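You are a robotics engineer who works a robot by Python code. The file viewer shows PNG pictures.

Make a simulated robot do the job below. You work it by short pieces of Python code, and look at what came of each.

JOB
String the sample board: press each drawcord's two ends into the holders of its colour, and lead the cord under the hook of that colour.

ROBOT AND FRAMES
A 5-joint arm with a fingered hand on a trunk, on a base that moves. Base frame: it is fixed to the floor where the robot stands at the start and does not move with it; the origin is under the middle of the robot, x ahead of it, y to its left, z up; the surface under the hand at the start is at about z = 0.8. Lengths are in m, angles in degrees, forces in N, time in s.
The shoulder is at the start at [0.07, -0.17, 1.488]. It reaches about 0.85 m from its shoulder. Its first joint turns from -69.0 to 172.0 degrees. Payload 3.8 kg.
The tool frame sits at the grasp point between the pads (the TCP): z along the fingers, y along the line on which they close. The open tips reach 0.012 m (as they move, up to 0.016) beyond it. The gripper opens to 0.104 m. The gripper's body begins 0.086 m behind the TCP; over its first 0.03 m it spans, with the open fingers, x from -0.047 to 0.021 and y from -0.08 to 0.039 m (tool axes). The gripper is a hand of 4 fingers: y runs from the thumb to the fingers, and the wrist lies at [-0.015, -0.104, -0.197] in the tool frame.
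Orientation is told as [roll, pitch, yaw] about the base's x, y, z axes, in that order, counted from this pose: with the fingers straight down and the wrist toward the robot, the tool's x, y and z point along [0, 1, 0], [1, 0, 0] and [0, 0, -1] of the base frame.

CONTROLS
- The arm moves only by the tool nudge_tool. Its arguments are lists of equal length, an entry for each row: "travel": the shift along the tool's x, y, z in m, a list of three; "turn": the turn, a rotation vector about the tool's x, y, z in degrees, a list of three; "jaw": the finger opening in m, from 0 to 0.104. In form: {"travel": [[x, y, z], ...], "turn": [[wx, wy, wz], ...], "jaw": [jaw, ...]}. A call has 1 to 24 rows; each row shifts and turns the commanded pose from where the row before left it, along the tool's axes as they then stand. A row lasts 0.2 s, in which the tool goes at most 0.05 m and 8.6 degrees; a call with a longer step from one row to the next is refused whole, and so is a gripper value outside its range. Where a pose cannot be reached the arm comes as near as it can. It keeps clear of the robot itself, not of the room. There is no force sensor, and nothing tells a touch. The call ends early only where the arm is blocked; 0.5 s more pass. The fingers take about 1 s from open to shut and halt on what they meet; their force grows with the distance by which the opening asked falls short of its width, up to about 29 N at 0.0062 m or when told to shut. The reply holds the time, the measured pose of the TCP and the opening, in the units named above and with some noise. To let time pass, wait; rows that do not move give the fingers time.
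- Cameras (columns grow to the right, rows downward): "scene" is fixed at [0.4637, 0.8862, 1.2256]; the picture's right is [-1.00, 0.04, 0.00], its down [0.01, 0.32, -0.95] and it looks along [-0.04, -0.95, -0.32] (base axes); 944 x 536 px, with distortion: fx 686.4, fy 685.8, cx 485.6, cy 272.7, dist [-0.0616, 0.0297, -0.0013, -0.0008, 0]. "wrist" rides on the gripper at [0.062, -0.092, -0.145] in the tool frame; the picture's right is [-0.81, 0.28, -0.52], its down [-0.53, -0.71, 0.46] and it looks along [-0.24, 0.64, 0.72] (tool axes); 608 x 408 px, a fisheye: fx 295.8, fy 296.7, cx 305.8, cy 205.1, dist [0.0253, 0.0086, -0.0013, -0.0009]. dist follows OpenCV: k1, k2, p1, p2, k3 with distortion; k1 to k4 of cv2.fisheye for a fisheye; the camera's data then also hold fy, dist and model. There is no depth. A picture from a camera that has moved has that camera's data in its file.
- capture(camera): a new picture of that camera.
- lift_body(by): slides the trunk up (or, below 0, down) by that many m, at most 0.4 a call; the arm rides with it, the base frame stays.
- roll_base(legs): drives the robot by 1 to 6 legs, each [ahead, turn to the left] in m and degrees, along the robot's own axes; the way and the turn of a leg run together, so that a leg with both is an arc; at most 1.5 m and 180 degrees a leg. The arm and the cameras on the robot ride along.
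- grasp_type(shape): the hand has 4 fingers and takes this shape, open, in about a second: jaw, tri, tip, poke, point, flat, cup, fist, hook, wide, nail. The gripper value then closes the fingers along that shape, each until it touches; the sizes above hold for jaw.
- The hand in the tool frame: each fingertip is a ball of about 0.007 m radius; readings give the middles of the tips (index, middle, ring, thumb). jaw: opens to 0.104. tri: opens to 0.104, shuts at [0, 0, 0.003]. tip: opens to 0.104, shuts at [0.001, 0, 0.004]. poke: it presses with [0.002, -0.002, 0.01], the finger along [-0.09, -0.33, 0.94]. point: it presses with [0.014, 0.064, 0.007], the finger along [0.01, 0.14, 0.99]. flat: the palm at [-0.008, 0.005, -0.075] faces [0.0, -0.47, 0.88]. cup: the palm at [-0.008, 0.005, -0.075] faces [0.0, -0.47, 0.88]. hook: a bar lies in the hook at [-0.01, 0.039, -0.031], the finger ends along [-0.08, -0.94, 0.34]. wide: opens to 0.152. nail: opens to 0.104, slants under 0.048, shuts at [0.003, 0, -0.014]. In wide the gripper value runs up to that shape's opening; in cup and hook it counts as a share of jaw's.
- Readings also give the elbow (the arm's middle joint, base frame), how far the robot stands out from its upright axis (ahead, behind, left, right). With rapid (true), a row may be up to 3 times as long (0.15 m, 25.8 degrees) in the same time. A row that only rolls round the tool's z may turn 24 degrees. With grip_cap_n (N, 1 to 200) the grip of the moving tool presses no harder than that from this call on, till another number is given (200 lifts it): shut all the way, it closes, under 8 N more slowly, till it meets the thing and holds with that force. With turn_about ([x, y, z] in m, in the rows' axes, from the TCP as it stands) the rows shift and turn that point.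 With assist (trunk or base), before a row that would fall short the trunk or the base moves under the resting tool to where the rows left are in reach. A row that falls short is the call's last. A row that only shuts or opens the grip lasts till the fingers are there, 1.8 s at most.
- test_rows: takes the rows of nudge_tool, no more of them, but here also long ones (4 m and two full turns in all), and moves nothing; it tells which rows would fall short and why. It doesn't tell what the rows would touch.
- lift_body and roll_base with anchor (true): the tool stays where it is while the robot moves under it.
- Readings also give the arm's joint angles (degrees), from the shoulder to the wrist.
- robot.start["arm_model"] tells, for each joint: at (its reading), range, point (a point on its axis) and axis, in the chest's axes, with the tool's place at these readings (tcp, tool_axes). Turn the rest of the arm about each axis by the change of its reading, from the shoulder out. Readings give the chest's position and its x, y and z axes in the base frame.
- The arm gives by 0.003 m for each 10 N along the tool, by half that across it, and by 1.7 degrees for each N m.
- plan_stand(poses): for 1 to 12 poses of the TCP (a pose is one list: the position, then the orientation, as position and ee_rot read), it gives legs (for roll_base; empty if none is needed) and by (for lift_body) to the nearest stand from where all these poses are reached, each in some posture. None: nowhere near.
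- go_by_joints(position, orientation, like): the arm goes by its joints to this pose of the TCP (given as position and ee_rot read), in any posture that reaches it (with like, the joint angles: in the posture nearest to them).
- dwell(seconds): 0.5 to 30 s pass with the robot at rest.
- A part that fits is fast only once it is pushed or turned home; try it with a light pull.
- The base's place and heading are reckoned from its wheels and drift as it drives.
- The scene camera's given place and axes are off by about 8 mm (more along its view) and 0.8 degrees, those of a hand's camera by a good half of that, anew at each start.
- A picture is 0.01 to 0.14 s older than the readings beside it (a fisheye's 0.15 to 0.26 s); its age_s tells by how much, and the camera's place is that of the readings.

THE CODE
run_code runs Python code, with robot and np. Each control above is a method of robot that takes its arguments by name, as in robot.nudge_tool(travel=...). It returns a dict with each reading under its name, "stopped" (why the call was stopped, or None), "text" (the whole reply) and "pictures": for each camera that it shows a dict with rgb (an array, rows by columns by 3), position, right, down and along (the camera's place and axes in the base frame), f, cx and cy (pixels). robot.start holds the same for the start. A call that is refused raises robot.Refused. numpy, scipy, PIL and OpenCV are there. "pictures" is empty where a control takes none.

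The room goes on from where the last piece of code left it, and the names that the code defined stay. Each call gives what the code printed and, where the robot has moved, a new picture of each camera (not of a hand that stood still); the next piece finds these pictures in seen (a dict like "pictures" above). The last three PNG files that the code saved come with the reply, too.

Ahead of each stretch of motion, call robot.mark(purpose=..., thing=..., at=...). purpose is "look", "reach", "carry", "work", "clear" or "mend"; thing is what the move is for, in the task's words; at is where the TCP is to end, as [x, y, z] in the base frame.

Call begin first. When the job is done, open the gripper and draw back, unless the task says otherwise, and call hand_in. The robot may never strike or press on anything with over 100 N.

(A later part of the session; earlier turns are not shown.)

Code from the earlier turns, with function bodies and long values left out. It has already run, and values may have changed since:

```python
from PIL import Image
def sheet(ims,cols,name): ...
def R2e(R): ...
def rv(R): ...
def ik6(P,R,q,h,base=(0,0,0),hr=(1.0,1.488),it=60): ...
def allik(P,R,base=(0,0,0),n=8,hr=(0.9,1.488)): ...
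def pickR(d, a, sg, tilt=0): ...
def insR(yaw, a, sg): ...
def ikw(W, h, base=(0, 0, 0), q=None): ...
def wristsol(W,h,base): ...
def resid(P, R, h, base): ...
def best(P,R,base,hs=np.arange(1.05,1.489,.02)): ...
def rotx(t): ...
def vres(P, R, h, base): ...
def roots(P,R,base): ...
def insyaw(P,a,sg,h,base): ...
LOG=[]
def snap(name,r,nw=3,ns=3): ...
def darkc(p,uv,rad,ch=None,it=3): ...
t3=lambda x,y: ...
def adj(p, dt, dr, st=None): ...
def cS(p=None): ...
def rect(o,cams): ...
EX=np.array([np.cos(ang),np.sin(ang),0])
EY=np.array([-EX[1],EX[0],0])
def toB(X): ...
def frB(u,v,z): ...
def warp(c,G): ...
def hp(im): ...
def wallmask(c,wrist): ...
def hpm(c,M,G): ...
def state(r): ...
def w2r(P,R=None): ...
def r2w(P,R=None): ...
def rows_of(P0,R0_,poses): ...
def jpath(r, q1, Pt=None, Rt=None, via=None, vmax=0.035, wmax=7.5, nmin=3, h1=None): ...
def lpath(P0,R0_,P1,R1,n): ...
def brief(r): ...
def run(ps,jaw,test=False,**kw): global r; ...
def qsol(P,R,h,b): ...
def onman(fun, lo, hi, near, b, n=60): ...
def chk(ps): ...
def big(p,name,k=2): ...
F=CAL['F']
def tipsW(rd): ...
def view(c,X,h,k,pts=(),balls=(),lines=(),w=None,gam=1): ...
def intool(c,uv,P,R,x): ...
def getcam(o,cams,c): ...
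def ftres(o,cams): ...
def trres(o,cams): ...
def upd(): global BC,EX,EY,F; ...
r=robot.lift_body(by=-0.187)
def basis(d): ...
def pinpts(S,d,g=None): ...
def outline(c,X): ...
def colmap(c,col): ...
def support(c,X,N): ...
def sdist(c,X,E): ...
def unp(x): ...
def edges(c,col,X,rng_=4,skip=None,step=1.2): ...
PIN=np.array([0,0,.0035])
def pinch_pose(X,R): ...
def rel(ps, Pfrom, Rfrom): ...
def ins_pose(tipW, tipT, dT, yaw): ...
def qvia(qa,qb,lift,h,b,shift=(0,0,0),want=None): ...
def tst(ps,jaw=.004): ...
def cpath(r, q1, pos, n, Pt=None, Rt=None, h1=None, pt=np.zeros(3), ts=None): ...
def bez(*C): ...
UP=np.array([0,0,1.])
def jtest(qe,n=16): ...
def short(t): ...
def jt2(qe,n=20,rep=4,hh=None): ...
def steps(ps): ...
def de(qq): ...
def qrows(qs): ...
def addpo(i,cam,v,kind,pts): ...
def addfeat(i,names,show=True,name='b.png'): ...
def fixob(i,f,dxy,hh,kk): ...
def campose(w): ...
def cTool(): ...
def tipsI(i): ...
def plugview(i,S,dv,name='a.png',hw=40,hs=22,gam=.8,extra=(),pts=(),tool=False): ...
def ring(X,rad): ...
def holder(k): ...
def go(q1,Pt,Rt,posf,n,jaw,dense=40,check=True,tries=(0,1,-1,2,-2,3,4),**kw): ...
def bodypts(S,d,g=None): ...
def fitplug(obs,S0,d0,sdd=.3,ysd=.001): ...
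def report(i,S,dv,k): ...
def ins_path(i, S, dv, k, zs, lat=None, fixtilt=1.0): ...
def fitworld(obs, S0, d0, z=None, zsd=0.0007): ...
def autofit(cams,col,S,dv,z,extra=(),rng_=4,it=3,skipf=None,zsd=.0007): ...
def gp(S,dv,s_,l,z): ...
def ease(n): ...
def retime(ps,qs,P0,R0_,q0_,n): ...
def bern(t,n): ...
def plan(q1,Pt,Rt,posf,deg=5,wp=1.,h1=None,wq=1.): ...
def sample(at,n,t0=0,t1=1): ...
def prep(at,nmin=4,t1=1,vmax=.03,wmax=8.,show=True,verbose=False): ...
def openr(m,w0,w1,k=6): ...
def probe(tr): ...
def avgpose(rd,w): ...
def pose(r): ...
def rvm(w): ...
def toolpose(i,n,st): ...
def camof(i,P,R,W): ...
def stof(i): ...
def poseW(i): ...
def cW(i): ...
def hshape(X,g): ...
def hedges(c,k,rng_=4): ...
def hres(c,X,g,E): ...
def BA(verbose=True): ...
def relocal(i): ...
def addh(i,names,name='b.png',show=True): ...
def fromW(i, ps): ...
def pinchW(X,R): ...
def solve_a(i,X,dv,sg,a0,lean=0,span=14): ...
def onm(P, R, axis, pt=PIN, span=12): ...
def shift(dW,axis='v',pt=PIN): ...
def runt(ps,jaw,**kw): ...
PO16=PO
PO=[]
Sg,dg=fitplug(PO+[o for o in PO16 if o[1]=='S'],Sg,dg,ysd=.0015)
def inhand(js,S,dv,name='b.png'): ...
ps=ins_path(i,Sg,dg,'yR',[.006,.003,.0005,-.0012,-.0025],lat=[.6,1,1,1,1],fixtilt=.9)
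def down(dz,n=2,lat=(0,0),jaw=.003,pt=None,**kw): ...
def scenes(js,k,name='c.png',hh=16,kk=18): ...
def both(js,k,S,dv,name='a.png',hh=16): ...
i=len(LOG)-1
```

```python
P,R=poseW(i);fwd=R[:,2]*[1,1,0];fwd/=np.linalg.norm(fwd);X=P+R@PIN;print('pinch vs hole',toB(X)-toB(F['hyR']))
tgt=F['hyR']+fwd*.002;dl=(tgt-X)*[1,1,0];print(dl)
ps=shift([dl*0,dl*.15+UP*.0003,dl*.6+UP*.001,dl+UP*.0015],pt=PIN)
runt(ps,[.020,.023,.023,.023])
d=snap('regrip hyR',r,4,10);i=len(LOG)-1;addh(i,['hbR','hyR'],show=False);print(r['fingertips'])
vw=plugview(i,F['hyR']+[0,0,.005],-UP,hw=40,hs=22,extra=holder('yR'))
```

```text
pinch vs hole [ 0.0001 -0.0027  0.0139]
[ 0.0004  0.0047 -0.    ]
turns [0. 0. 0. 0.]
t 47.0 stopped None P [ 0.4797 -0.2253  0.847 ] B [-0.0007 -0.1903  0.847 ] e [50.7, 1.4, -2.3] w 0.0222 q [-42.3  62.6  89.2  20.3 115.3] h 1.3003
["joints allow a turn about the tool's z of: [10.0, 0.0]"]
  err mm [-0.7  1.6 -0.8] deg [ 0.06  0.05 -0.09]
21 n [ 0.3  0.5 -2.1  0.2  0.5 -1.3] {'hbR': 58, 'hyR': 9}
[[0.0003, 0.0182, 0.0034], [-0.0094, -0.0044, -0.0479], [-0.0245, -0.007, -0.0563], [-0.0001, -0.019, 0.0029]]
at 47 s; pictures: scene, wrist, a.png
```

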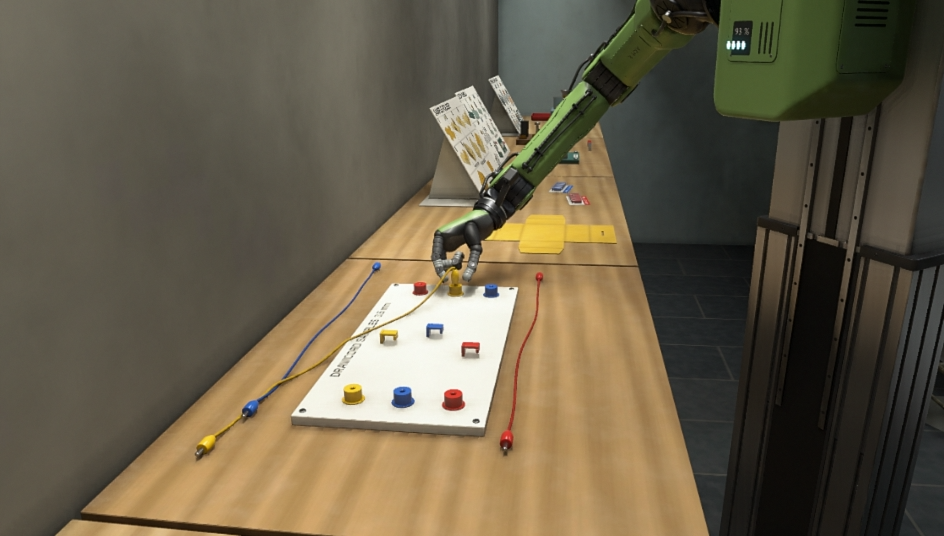

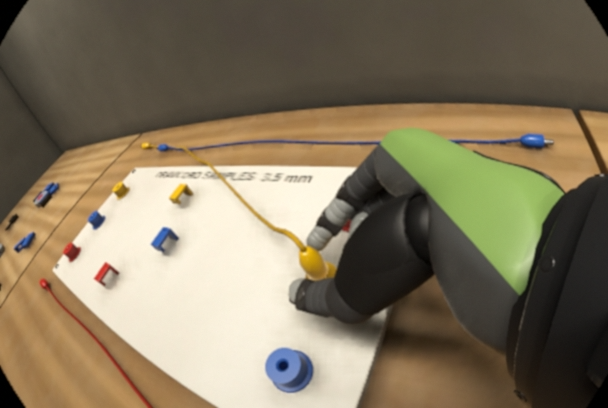

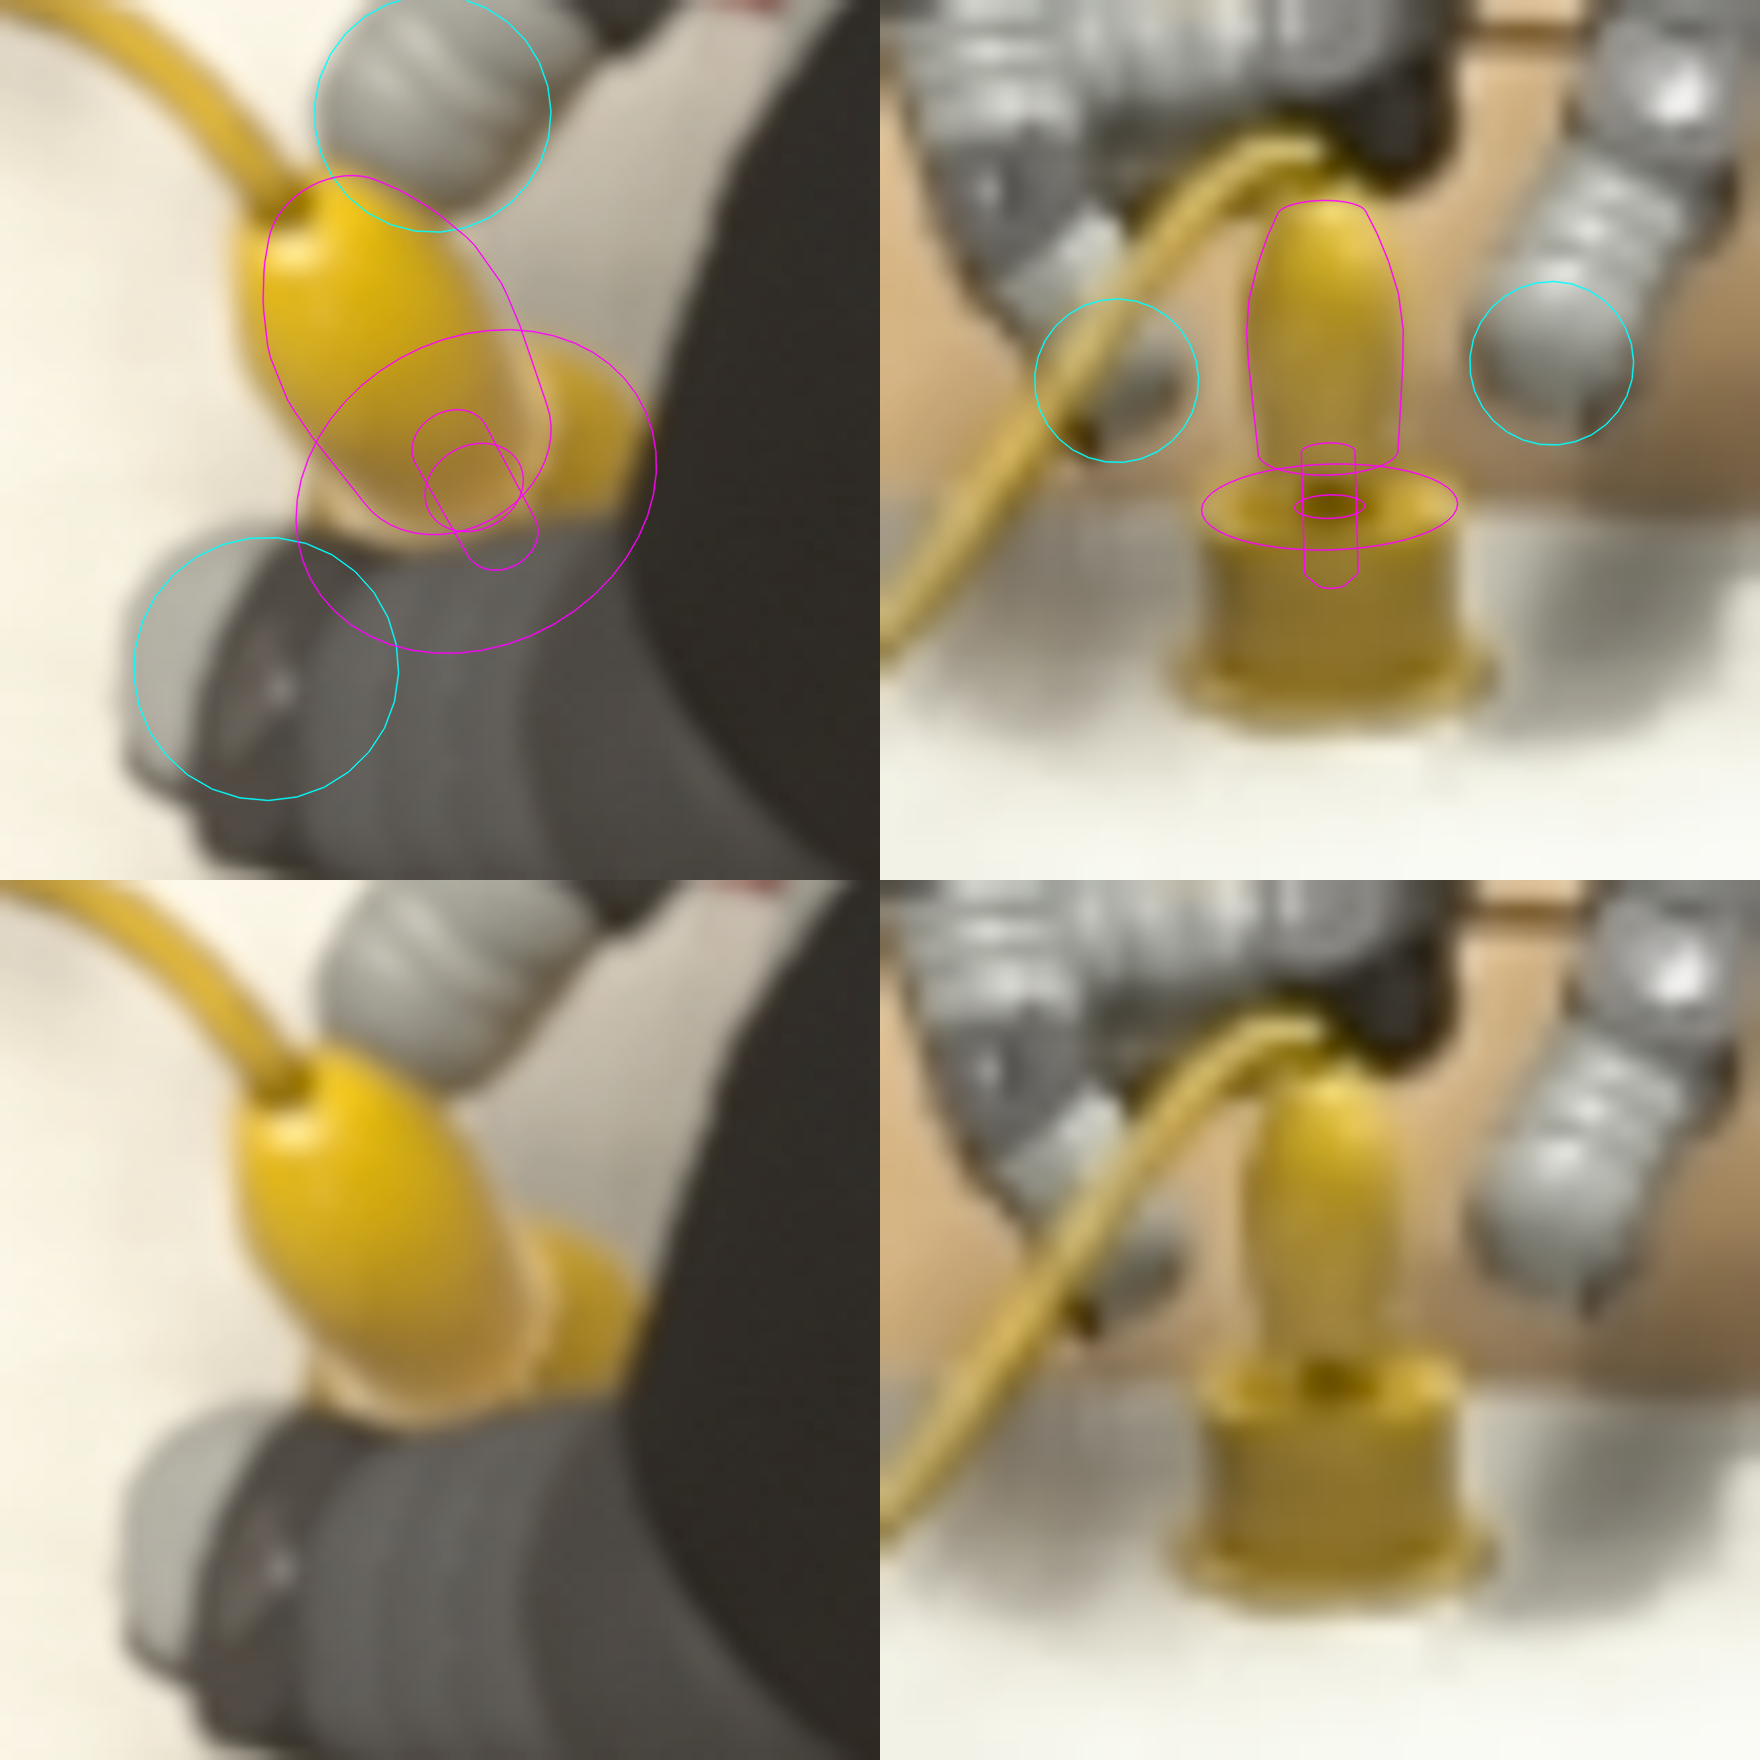

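```python
import inspect
scenes([len(LOG)-3,len(LOG)-2,len(LOG)-1],'yR','c.png',hh=20,kk=14)
Image.fromarray(LOG[-1]['s']['rgb']).save('a.png');Image.fromarray(LOG[-1]['w']['rgb']).resize((1216,816)).save('b.png')
```

```text
at 47 s; pictures: c.png, a.png, b.png
```

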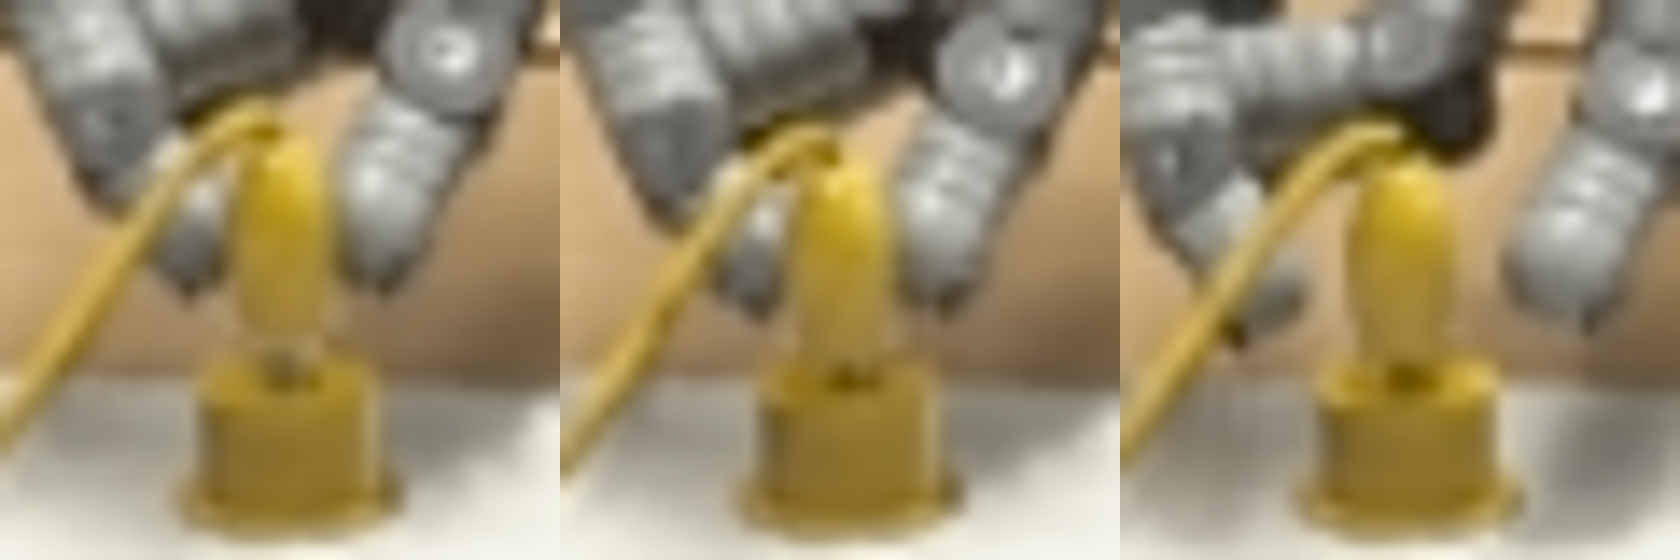

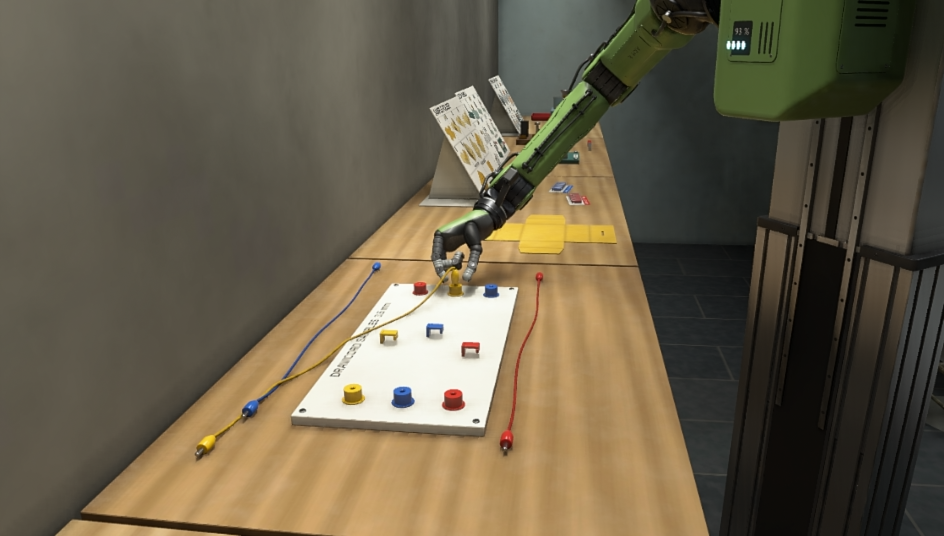

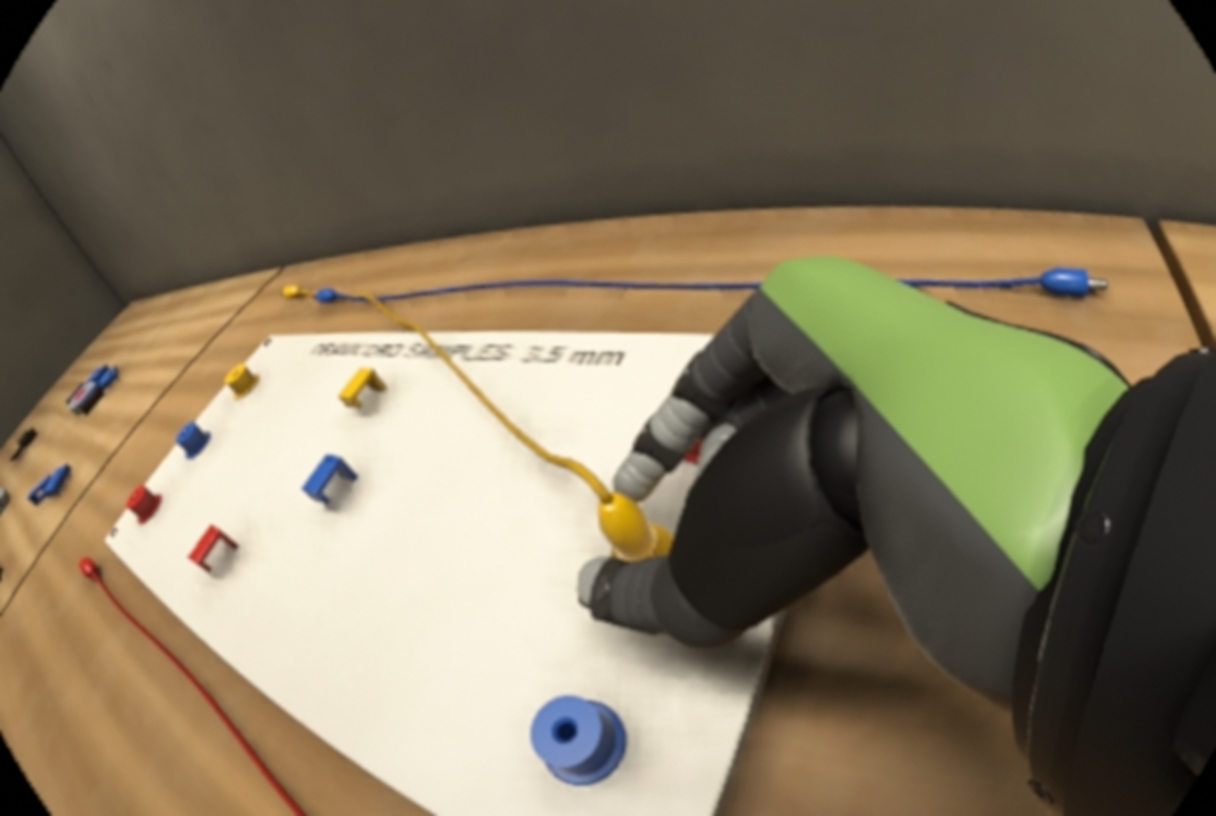

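```python
robot.mark(purpose='work',thing='yellow drawcord right end: press home into yellow holder',at=[0.480,-0.225,0.843])
ps=shift([UP*.003,UP*.0045,UP*.0045],pt=PIN)
runt(ps,[.020,.016,.003])
snap('closed hyR',r);i=len(LOG)-1
addh(i,['hbR','hrL','hbL','hyL'],show=False)
P,R=poseW(i);e=P+R@PIN-F['hyR'];print('pinch-hole',np.round([e@EX*1e3,e@EY*1e3,e[2]*1e3],1),r['opening'] if 'opening' in r else r.keys())
scenes([i-1,i],'yR','c.png',hh=20,kk=16)
```

```text
turns [0.9 1.4 1.4]
t 48.4 stopped None P [ 0.4807 -0.225   0.8511] B [ 0.0003 -0.1899  0.8511] e [50.8, 1.6, -1.3] w 0.0137 q [-42.6  63.7  89.2  21.1 115.7] h 1.3003
["joints allow a turn about the tool's z of: [20.0, 0.0]"]
  err mm [ 0.9  0.3 -0.4] deg [-0.01  0.1  -0.33]
22 n [ 0.2  0.  -1.4 -0.2 -0.2  3.4] {'hbR': 54, 'hrL': 4, 'hbL': 4, 'hyL': 0}
pinch-hole [ 0.   3.1 17.7] dict_keys(['stopped', 'text', 'clock', 'position', 'ee_rot', 'gripper_width', 'shape', 'fingertips', 'joint angles', 'elbow', "joints allow a turn about the tool's z of", 'trunk travel left (down, up)', 'robot x, y, heading', 'stands out', 'chest position', 'chest axes', 'pictures', '_pose'])
at 48 s; pictures: scene, wrist, c.png
```

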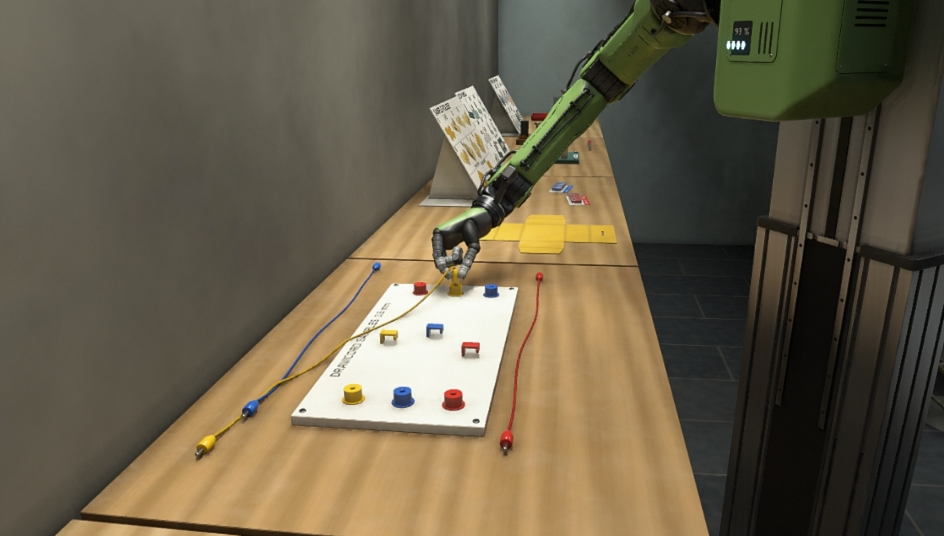

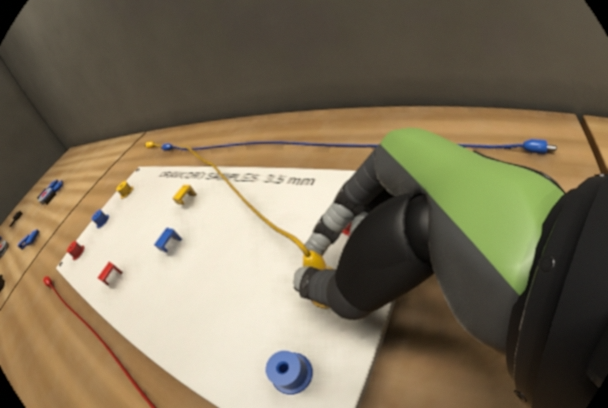

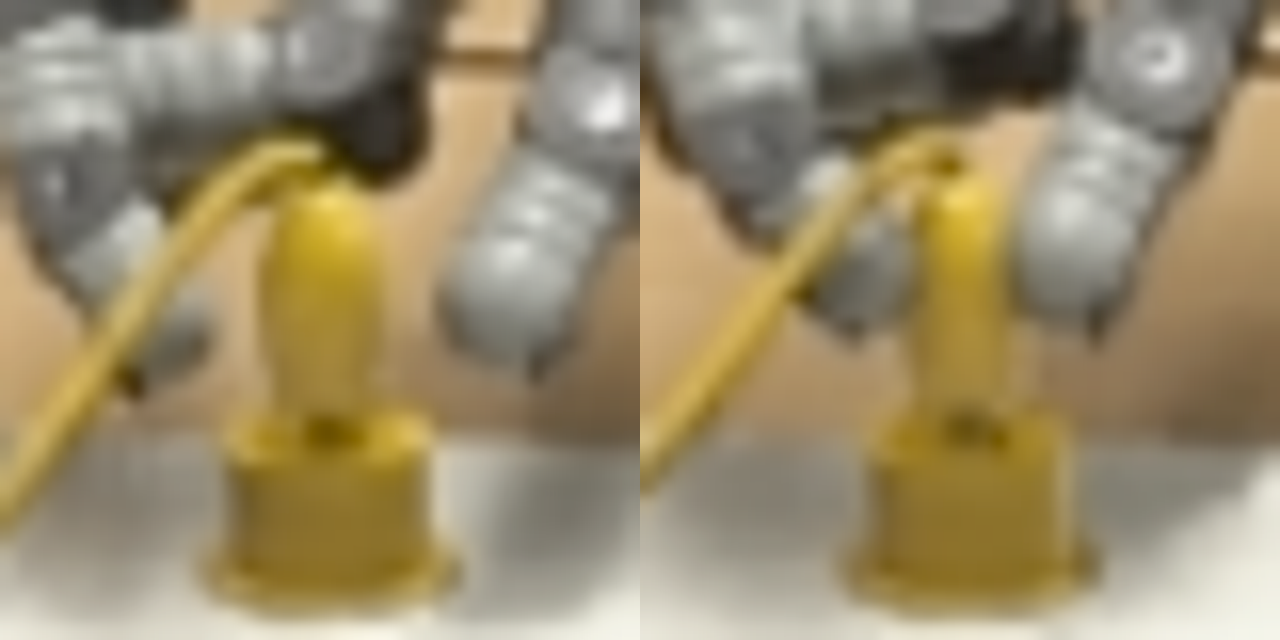

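```python
down(.007,3,pt=PIN)
snap('press hyR',r);i=len(LOG)-1
addh(i,['hbR','hrL','hbL'],show=False)
P,R=poseW(i);e=P+R@PIN-F['hyR'];print('pinch-hole',np.round([e@EX*1e3,e@EY*1e3,e[2]*1e3],1))
scenes([i-1,i],'yR','c.png',hh=20,kk=16)
```

```text
turns [-0.7 -1.4 -2.1]
t 49.3 stopped None P [ 0.4805 -0.2247  0.848 ] B [-0.     -0.1896  0.848 ] e [50.9, 1.2, -2.9] w 0.0137 q [-41.9  62.1  89.2  19.9 115.3] h 1.3016
["joints allow a turn about the tool's z of: [10.0, 0.0]"]
  err mm [-0.1  0.3  3.9] deg [ 0.16 -0.3   0.5 ]
23 n [ 0.3  0.2  0.3  5.5 -0.5  8.7] {'hbR': 54, 'hrL': 6, 'hbL': 5}
pinch-hole [-0.2  3.6 16.4]
at 49 s; pictures: scene, wrist, c.png
```

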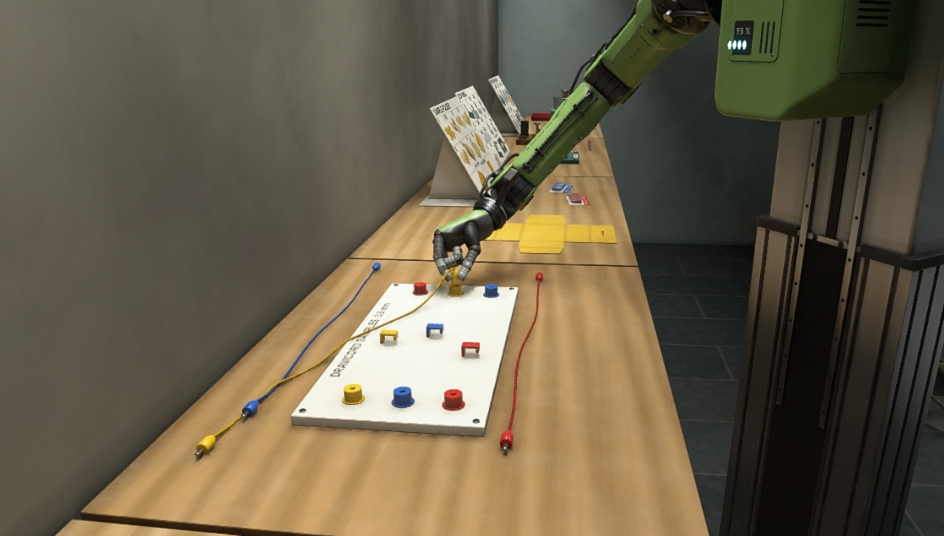

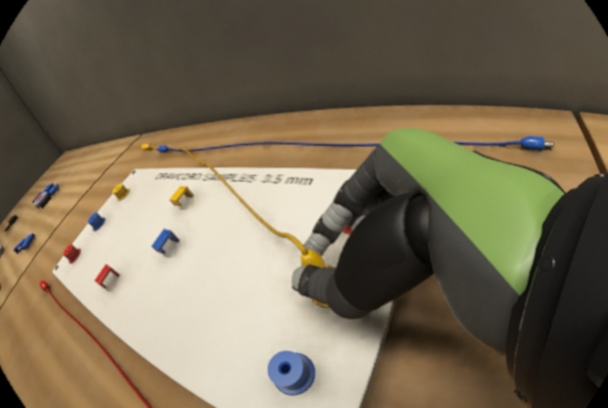

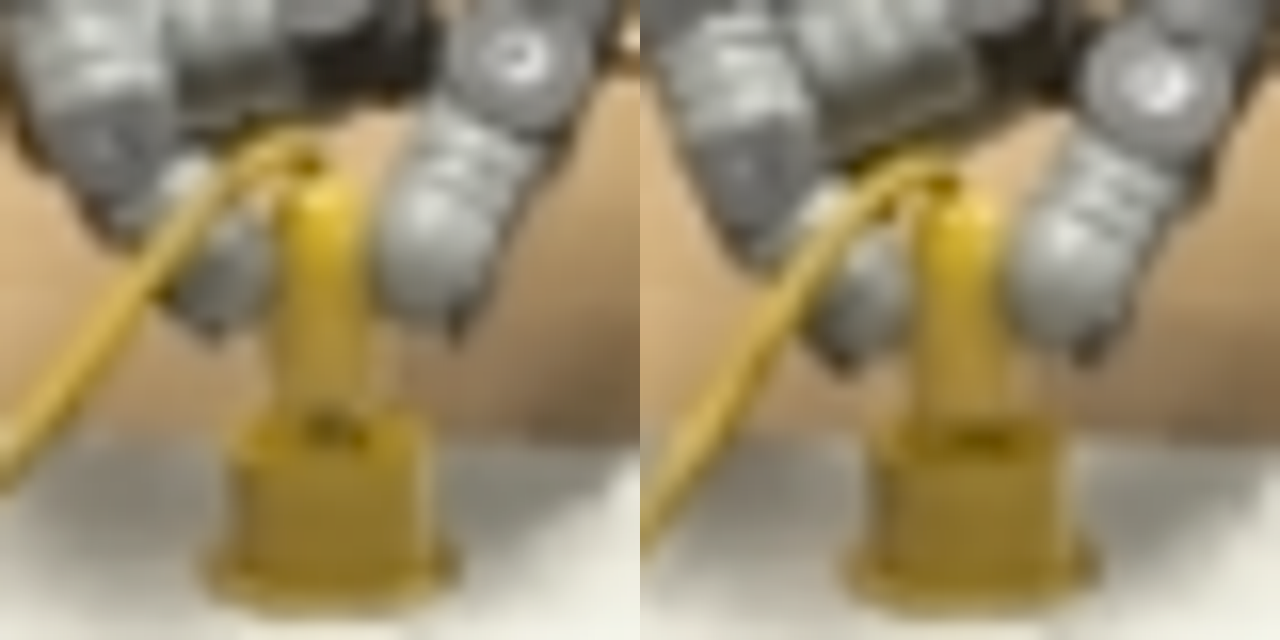

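```python
def seat(js,k,name='c.png',gap=0.,hh=18,kk=16):
    X=F['h'+k];dn=np.array([0,0,-1.]);o=[];o2=[]
    for j in js:
        c=cS(LOG[j]['s']);S=X+[0,0,gap]
        o.append(view(c,X+[0,0,.008],hh,kk,gam=.8,lines=[outline(c,bodypts(S,dn)),ring(X,.0107)]));o2.append(view(c,X+[0,0,.008],hh,kk,gam=.8))
    sheet(o+o2,len(js),name)
seat([21,22,23],'yR')
print(r['text'])
X=F['hyR'];dn=np.array([0,0,-1.])
sheet([view(cW(j),X+[0,0,.01],36,8,gam=.7,lines=[outline(cW(j),bodypts(X,dn)),ring(X,.0107)]) for j in (21,22,23)],3,'b.png')
```

```text
clock: 49.3
position: [0.4802, -0.2251, 0.848]
ee_rot: [50.9, 1.2, -2.9]
gripper_width: 0.0137
shape: tip
fingertips: [[0.0005, 0.0094, 0.0032], [-0.0086, -0.0013, -0.0592], [-0.0259, -0.0044, -0.0646], [0.0022, -0.012, 0.0016]]
joint angles: [-41.9, 62.1, 0.0, 89.2, 0.0, 19.9, 115.3]
elbow: [0.1775, -0.4352, 1.162]
joints allow a turn about the tool's z of: [10.0, 0.0]
trunk travel left (down, up): [-0.753, 0.187]
robot x, y, heading: [-0.002, 0.0022, 23.6]
stands out: [0.379, 0.272, 0.309, 0.559]
chest position: [-0.0008, 0.0001, 1.3016]
chest axes: [[0.9149, 0.4036, 0.0009], [-0.4036, 0.9149, -0.0006], [-0.0011, 0.0002, 1.0]]
at 49 s; pictures: c.png, b.png
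```

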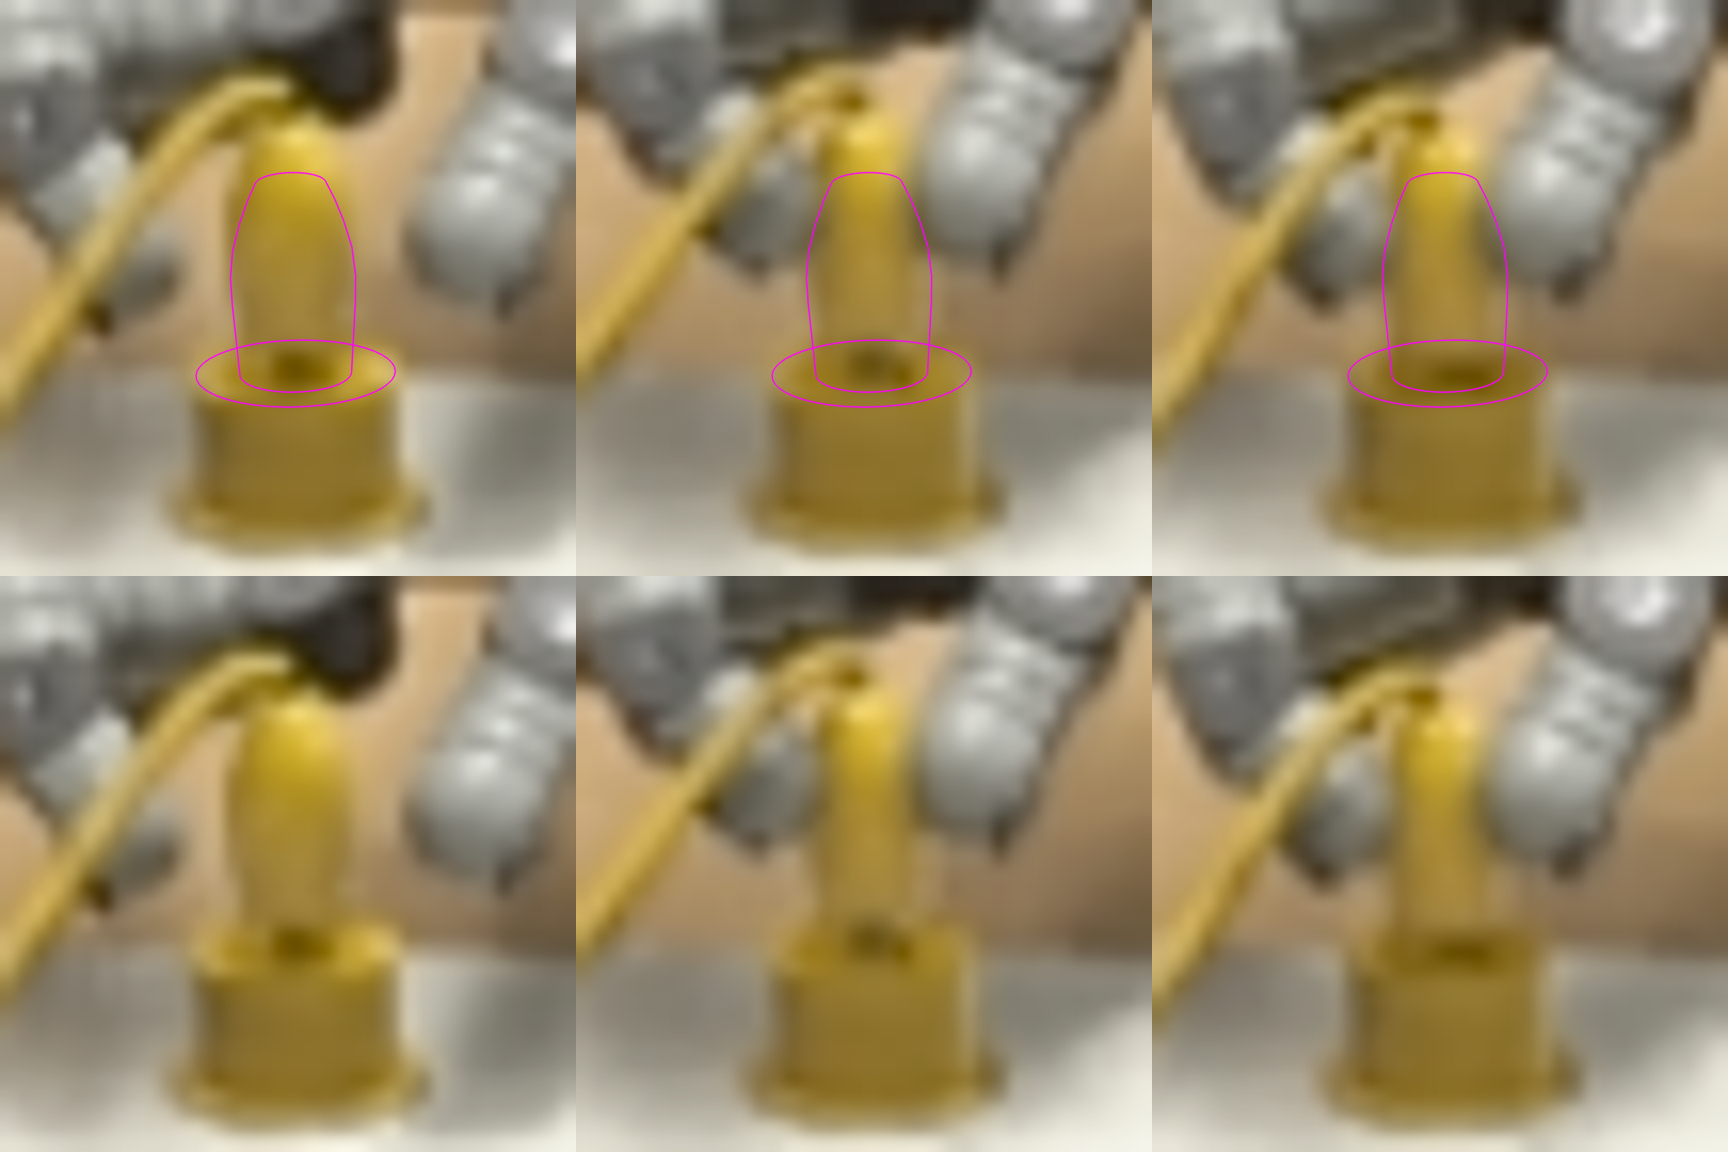

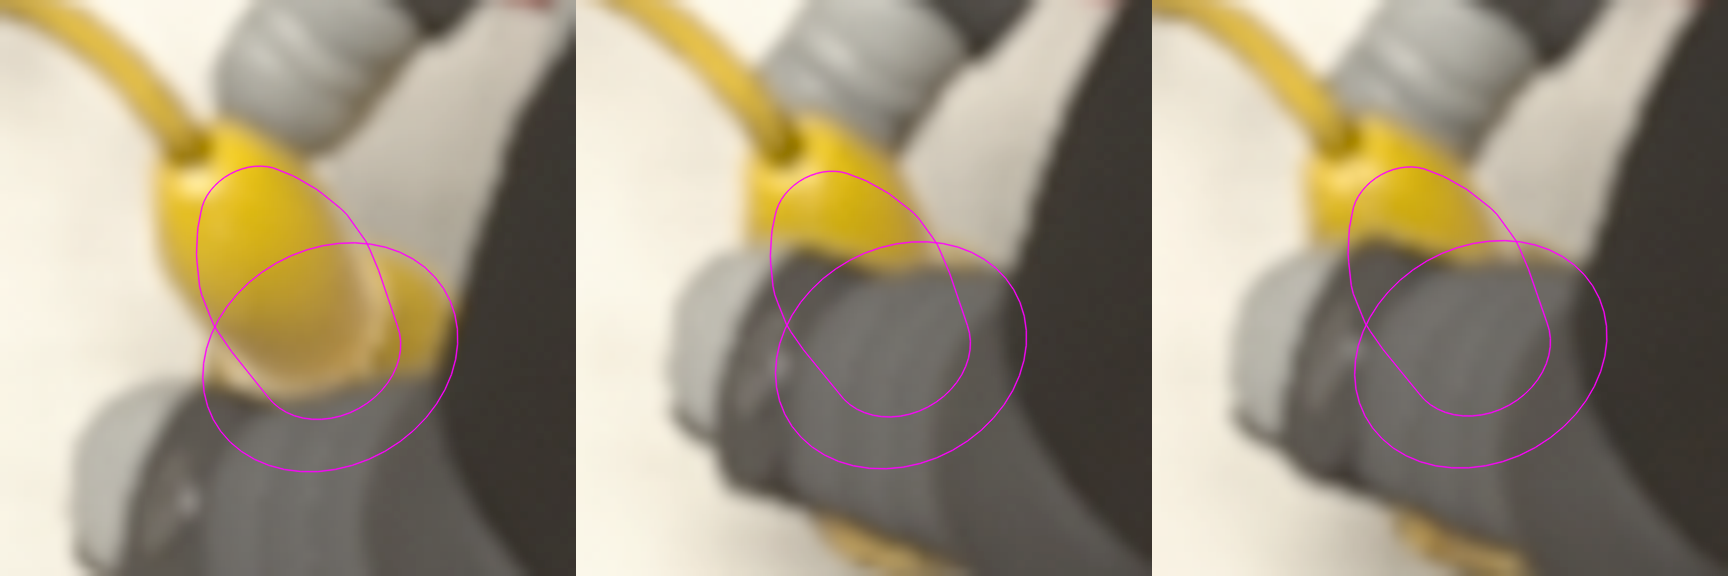

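```python
down(.006,3,pt=PIN)
snap('press2 hyR',r);i=len(LOG)-1
addh(i,['hbR','hrL','hbL'],show=False)
P,R=poseW(i);e=P+R@PIN-F['hyR'];print('pinch-hole',np.round([e@EX*1e3,e@EY*1e3,e[2]*1e3],1),r['fingertips'])
seat([22,23,i],'yR')
```

```text
turns [-0.6 -1.2 -1.8]
t 50.2 stopped None P [ 0.4802 -0.2253  0.8431] B [-0.0002 -0.1902  0.8431] e [50.9, 1.0, -4.4] w 0.0135 q [-41.2  60.5  89.   18.7 114.6] h 1.3015
["joints allow a turn about the tool's z of: [10.0, 0.0]"]
  err mm [-0.1 -0.6  1.1] deg [-0.01 -0.25  0.2 ]
24 n [ 0.6  1.  -0.5 -0.1 -0.   4.9] {'hbR': 56, 'hrL': 5, 'hbL': 6}
pinch-hole [-0.   3.9 10.7] [[0.0023, 0.0095, 0.0029], [-0.0086, -0.0013, -0.0592], [-0.0259, -0.0044, -0.0646], [0.0042, -0.01, 0.0018]]
at 50 s; pictures: scene, wrist, c.png
```

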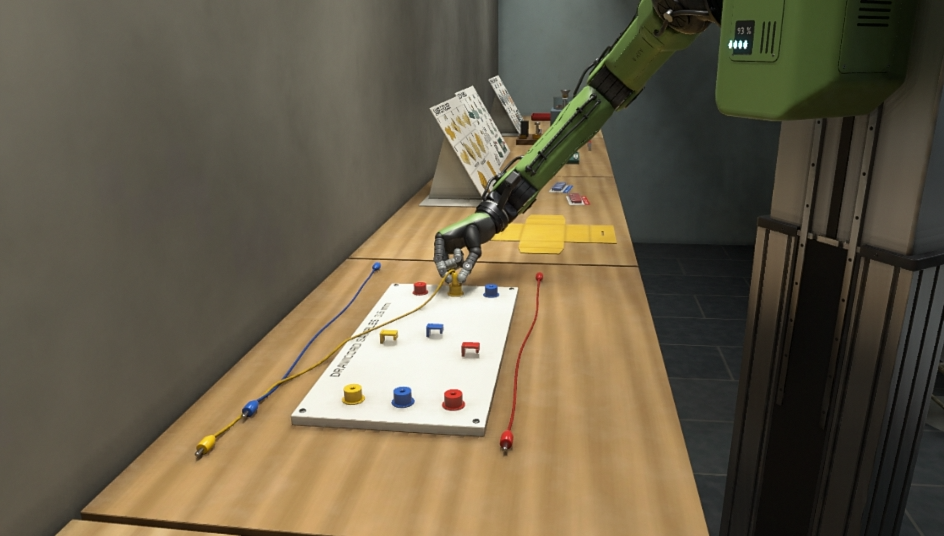

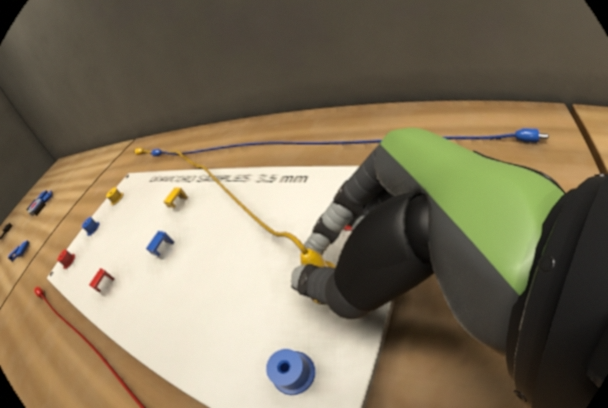

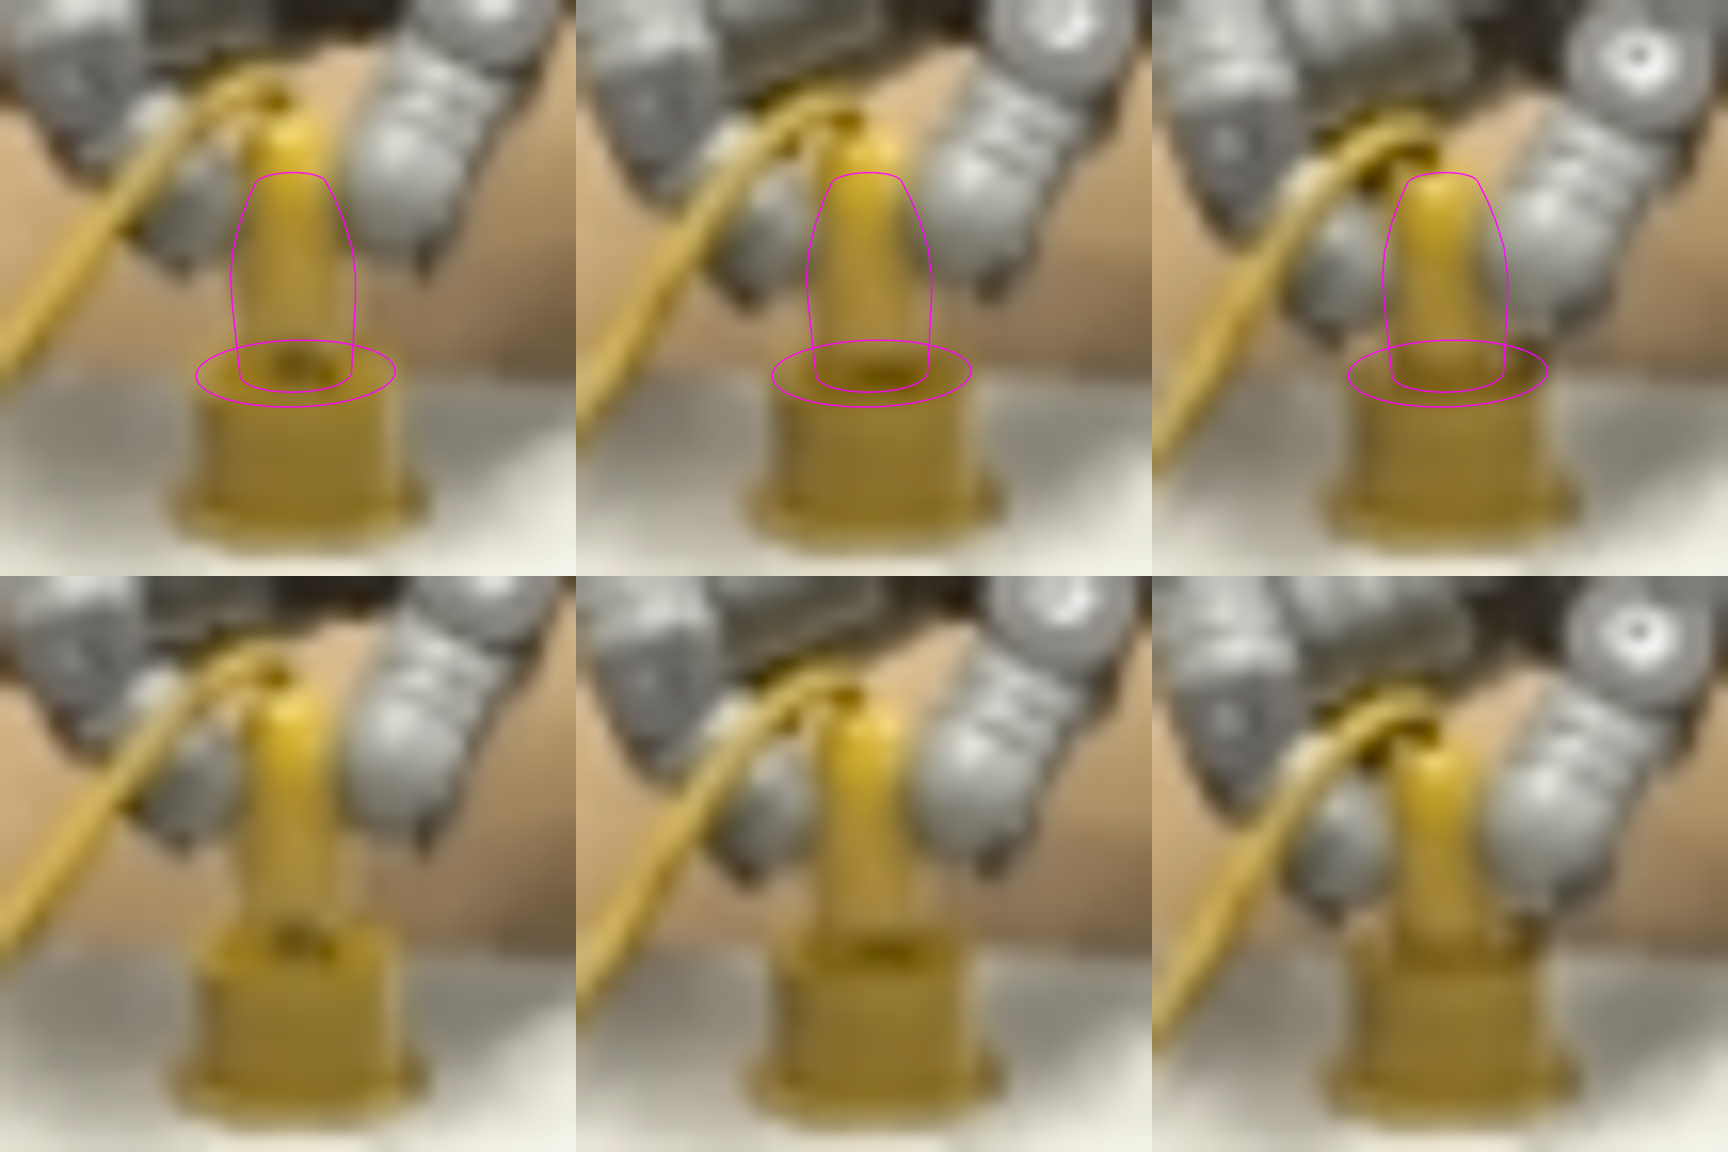

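```python
down(.002,1,pt=PIN)
snap('press3 hyR',r,ns=6);i=len(LOG)-1
addh(i,['hbR','hrL','hbL'],show=False)
P,R=poseW(i);e=P+R@PIN-F['hyR'];print('pinch-hole',np.round([e@EX*1e3,e@EY*1e3,e[2]*1e3],1),r['fingertips'])
seat([23,24,i],'yR')
```

```text
turns [-0.6]
t 50.7 stopped None P [ 0.4809 -0.2243  0.8416] B [ 0.0003 -0.1891  0.8416] e [50.9, 0.9, -5.0] w 0.0139 q [-41.1  60.2  89.1  18.3 114.6] h 1.3014
["joints allow a turn about the tool's z of: [10.0, 0.0]"]
  err mm [0.7 1.  0.4] deg [-0.01 -0.02  0.09]
25 n [ 0.2 -0.2  0.3  4.5 -0.5  9.8] {'hbR': 56, 'hrL': 5, 'hbL': 5}
pinch-hole [0.3 3.7 9.9] [[0.0023, 0.0095, 0.0029], [-0.0086, -0.0013, -0.0592], [-0.0259, -0.0044, -0.0646], [0.0042, -0.01, 0.0018]]
at 51 s; pictures: scene, wrist, c.png
```

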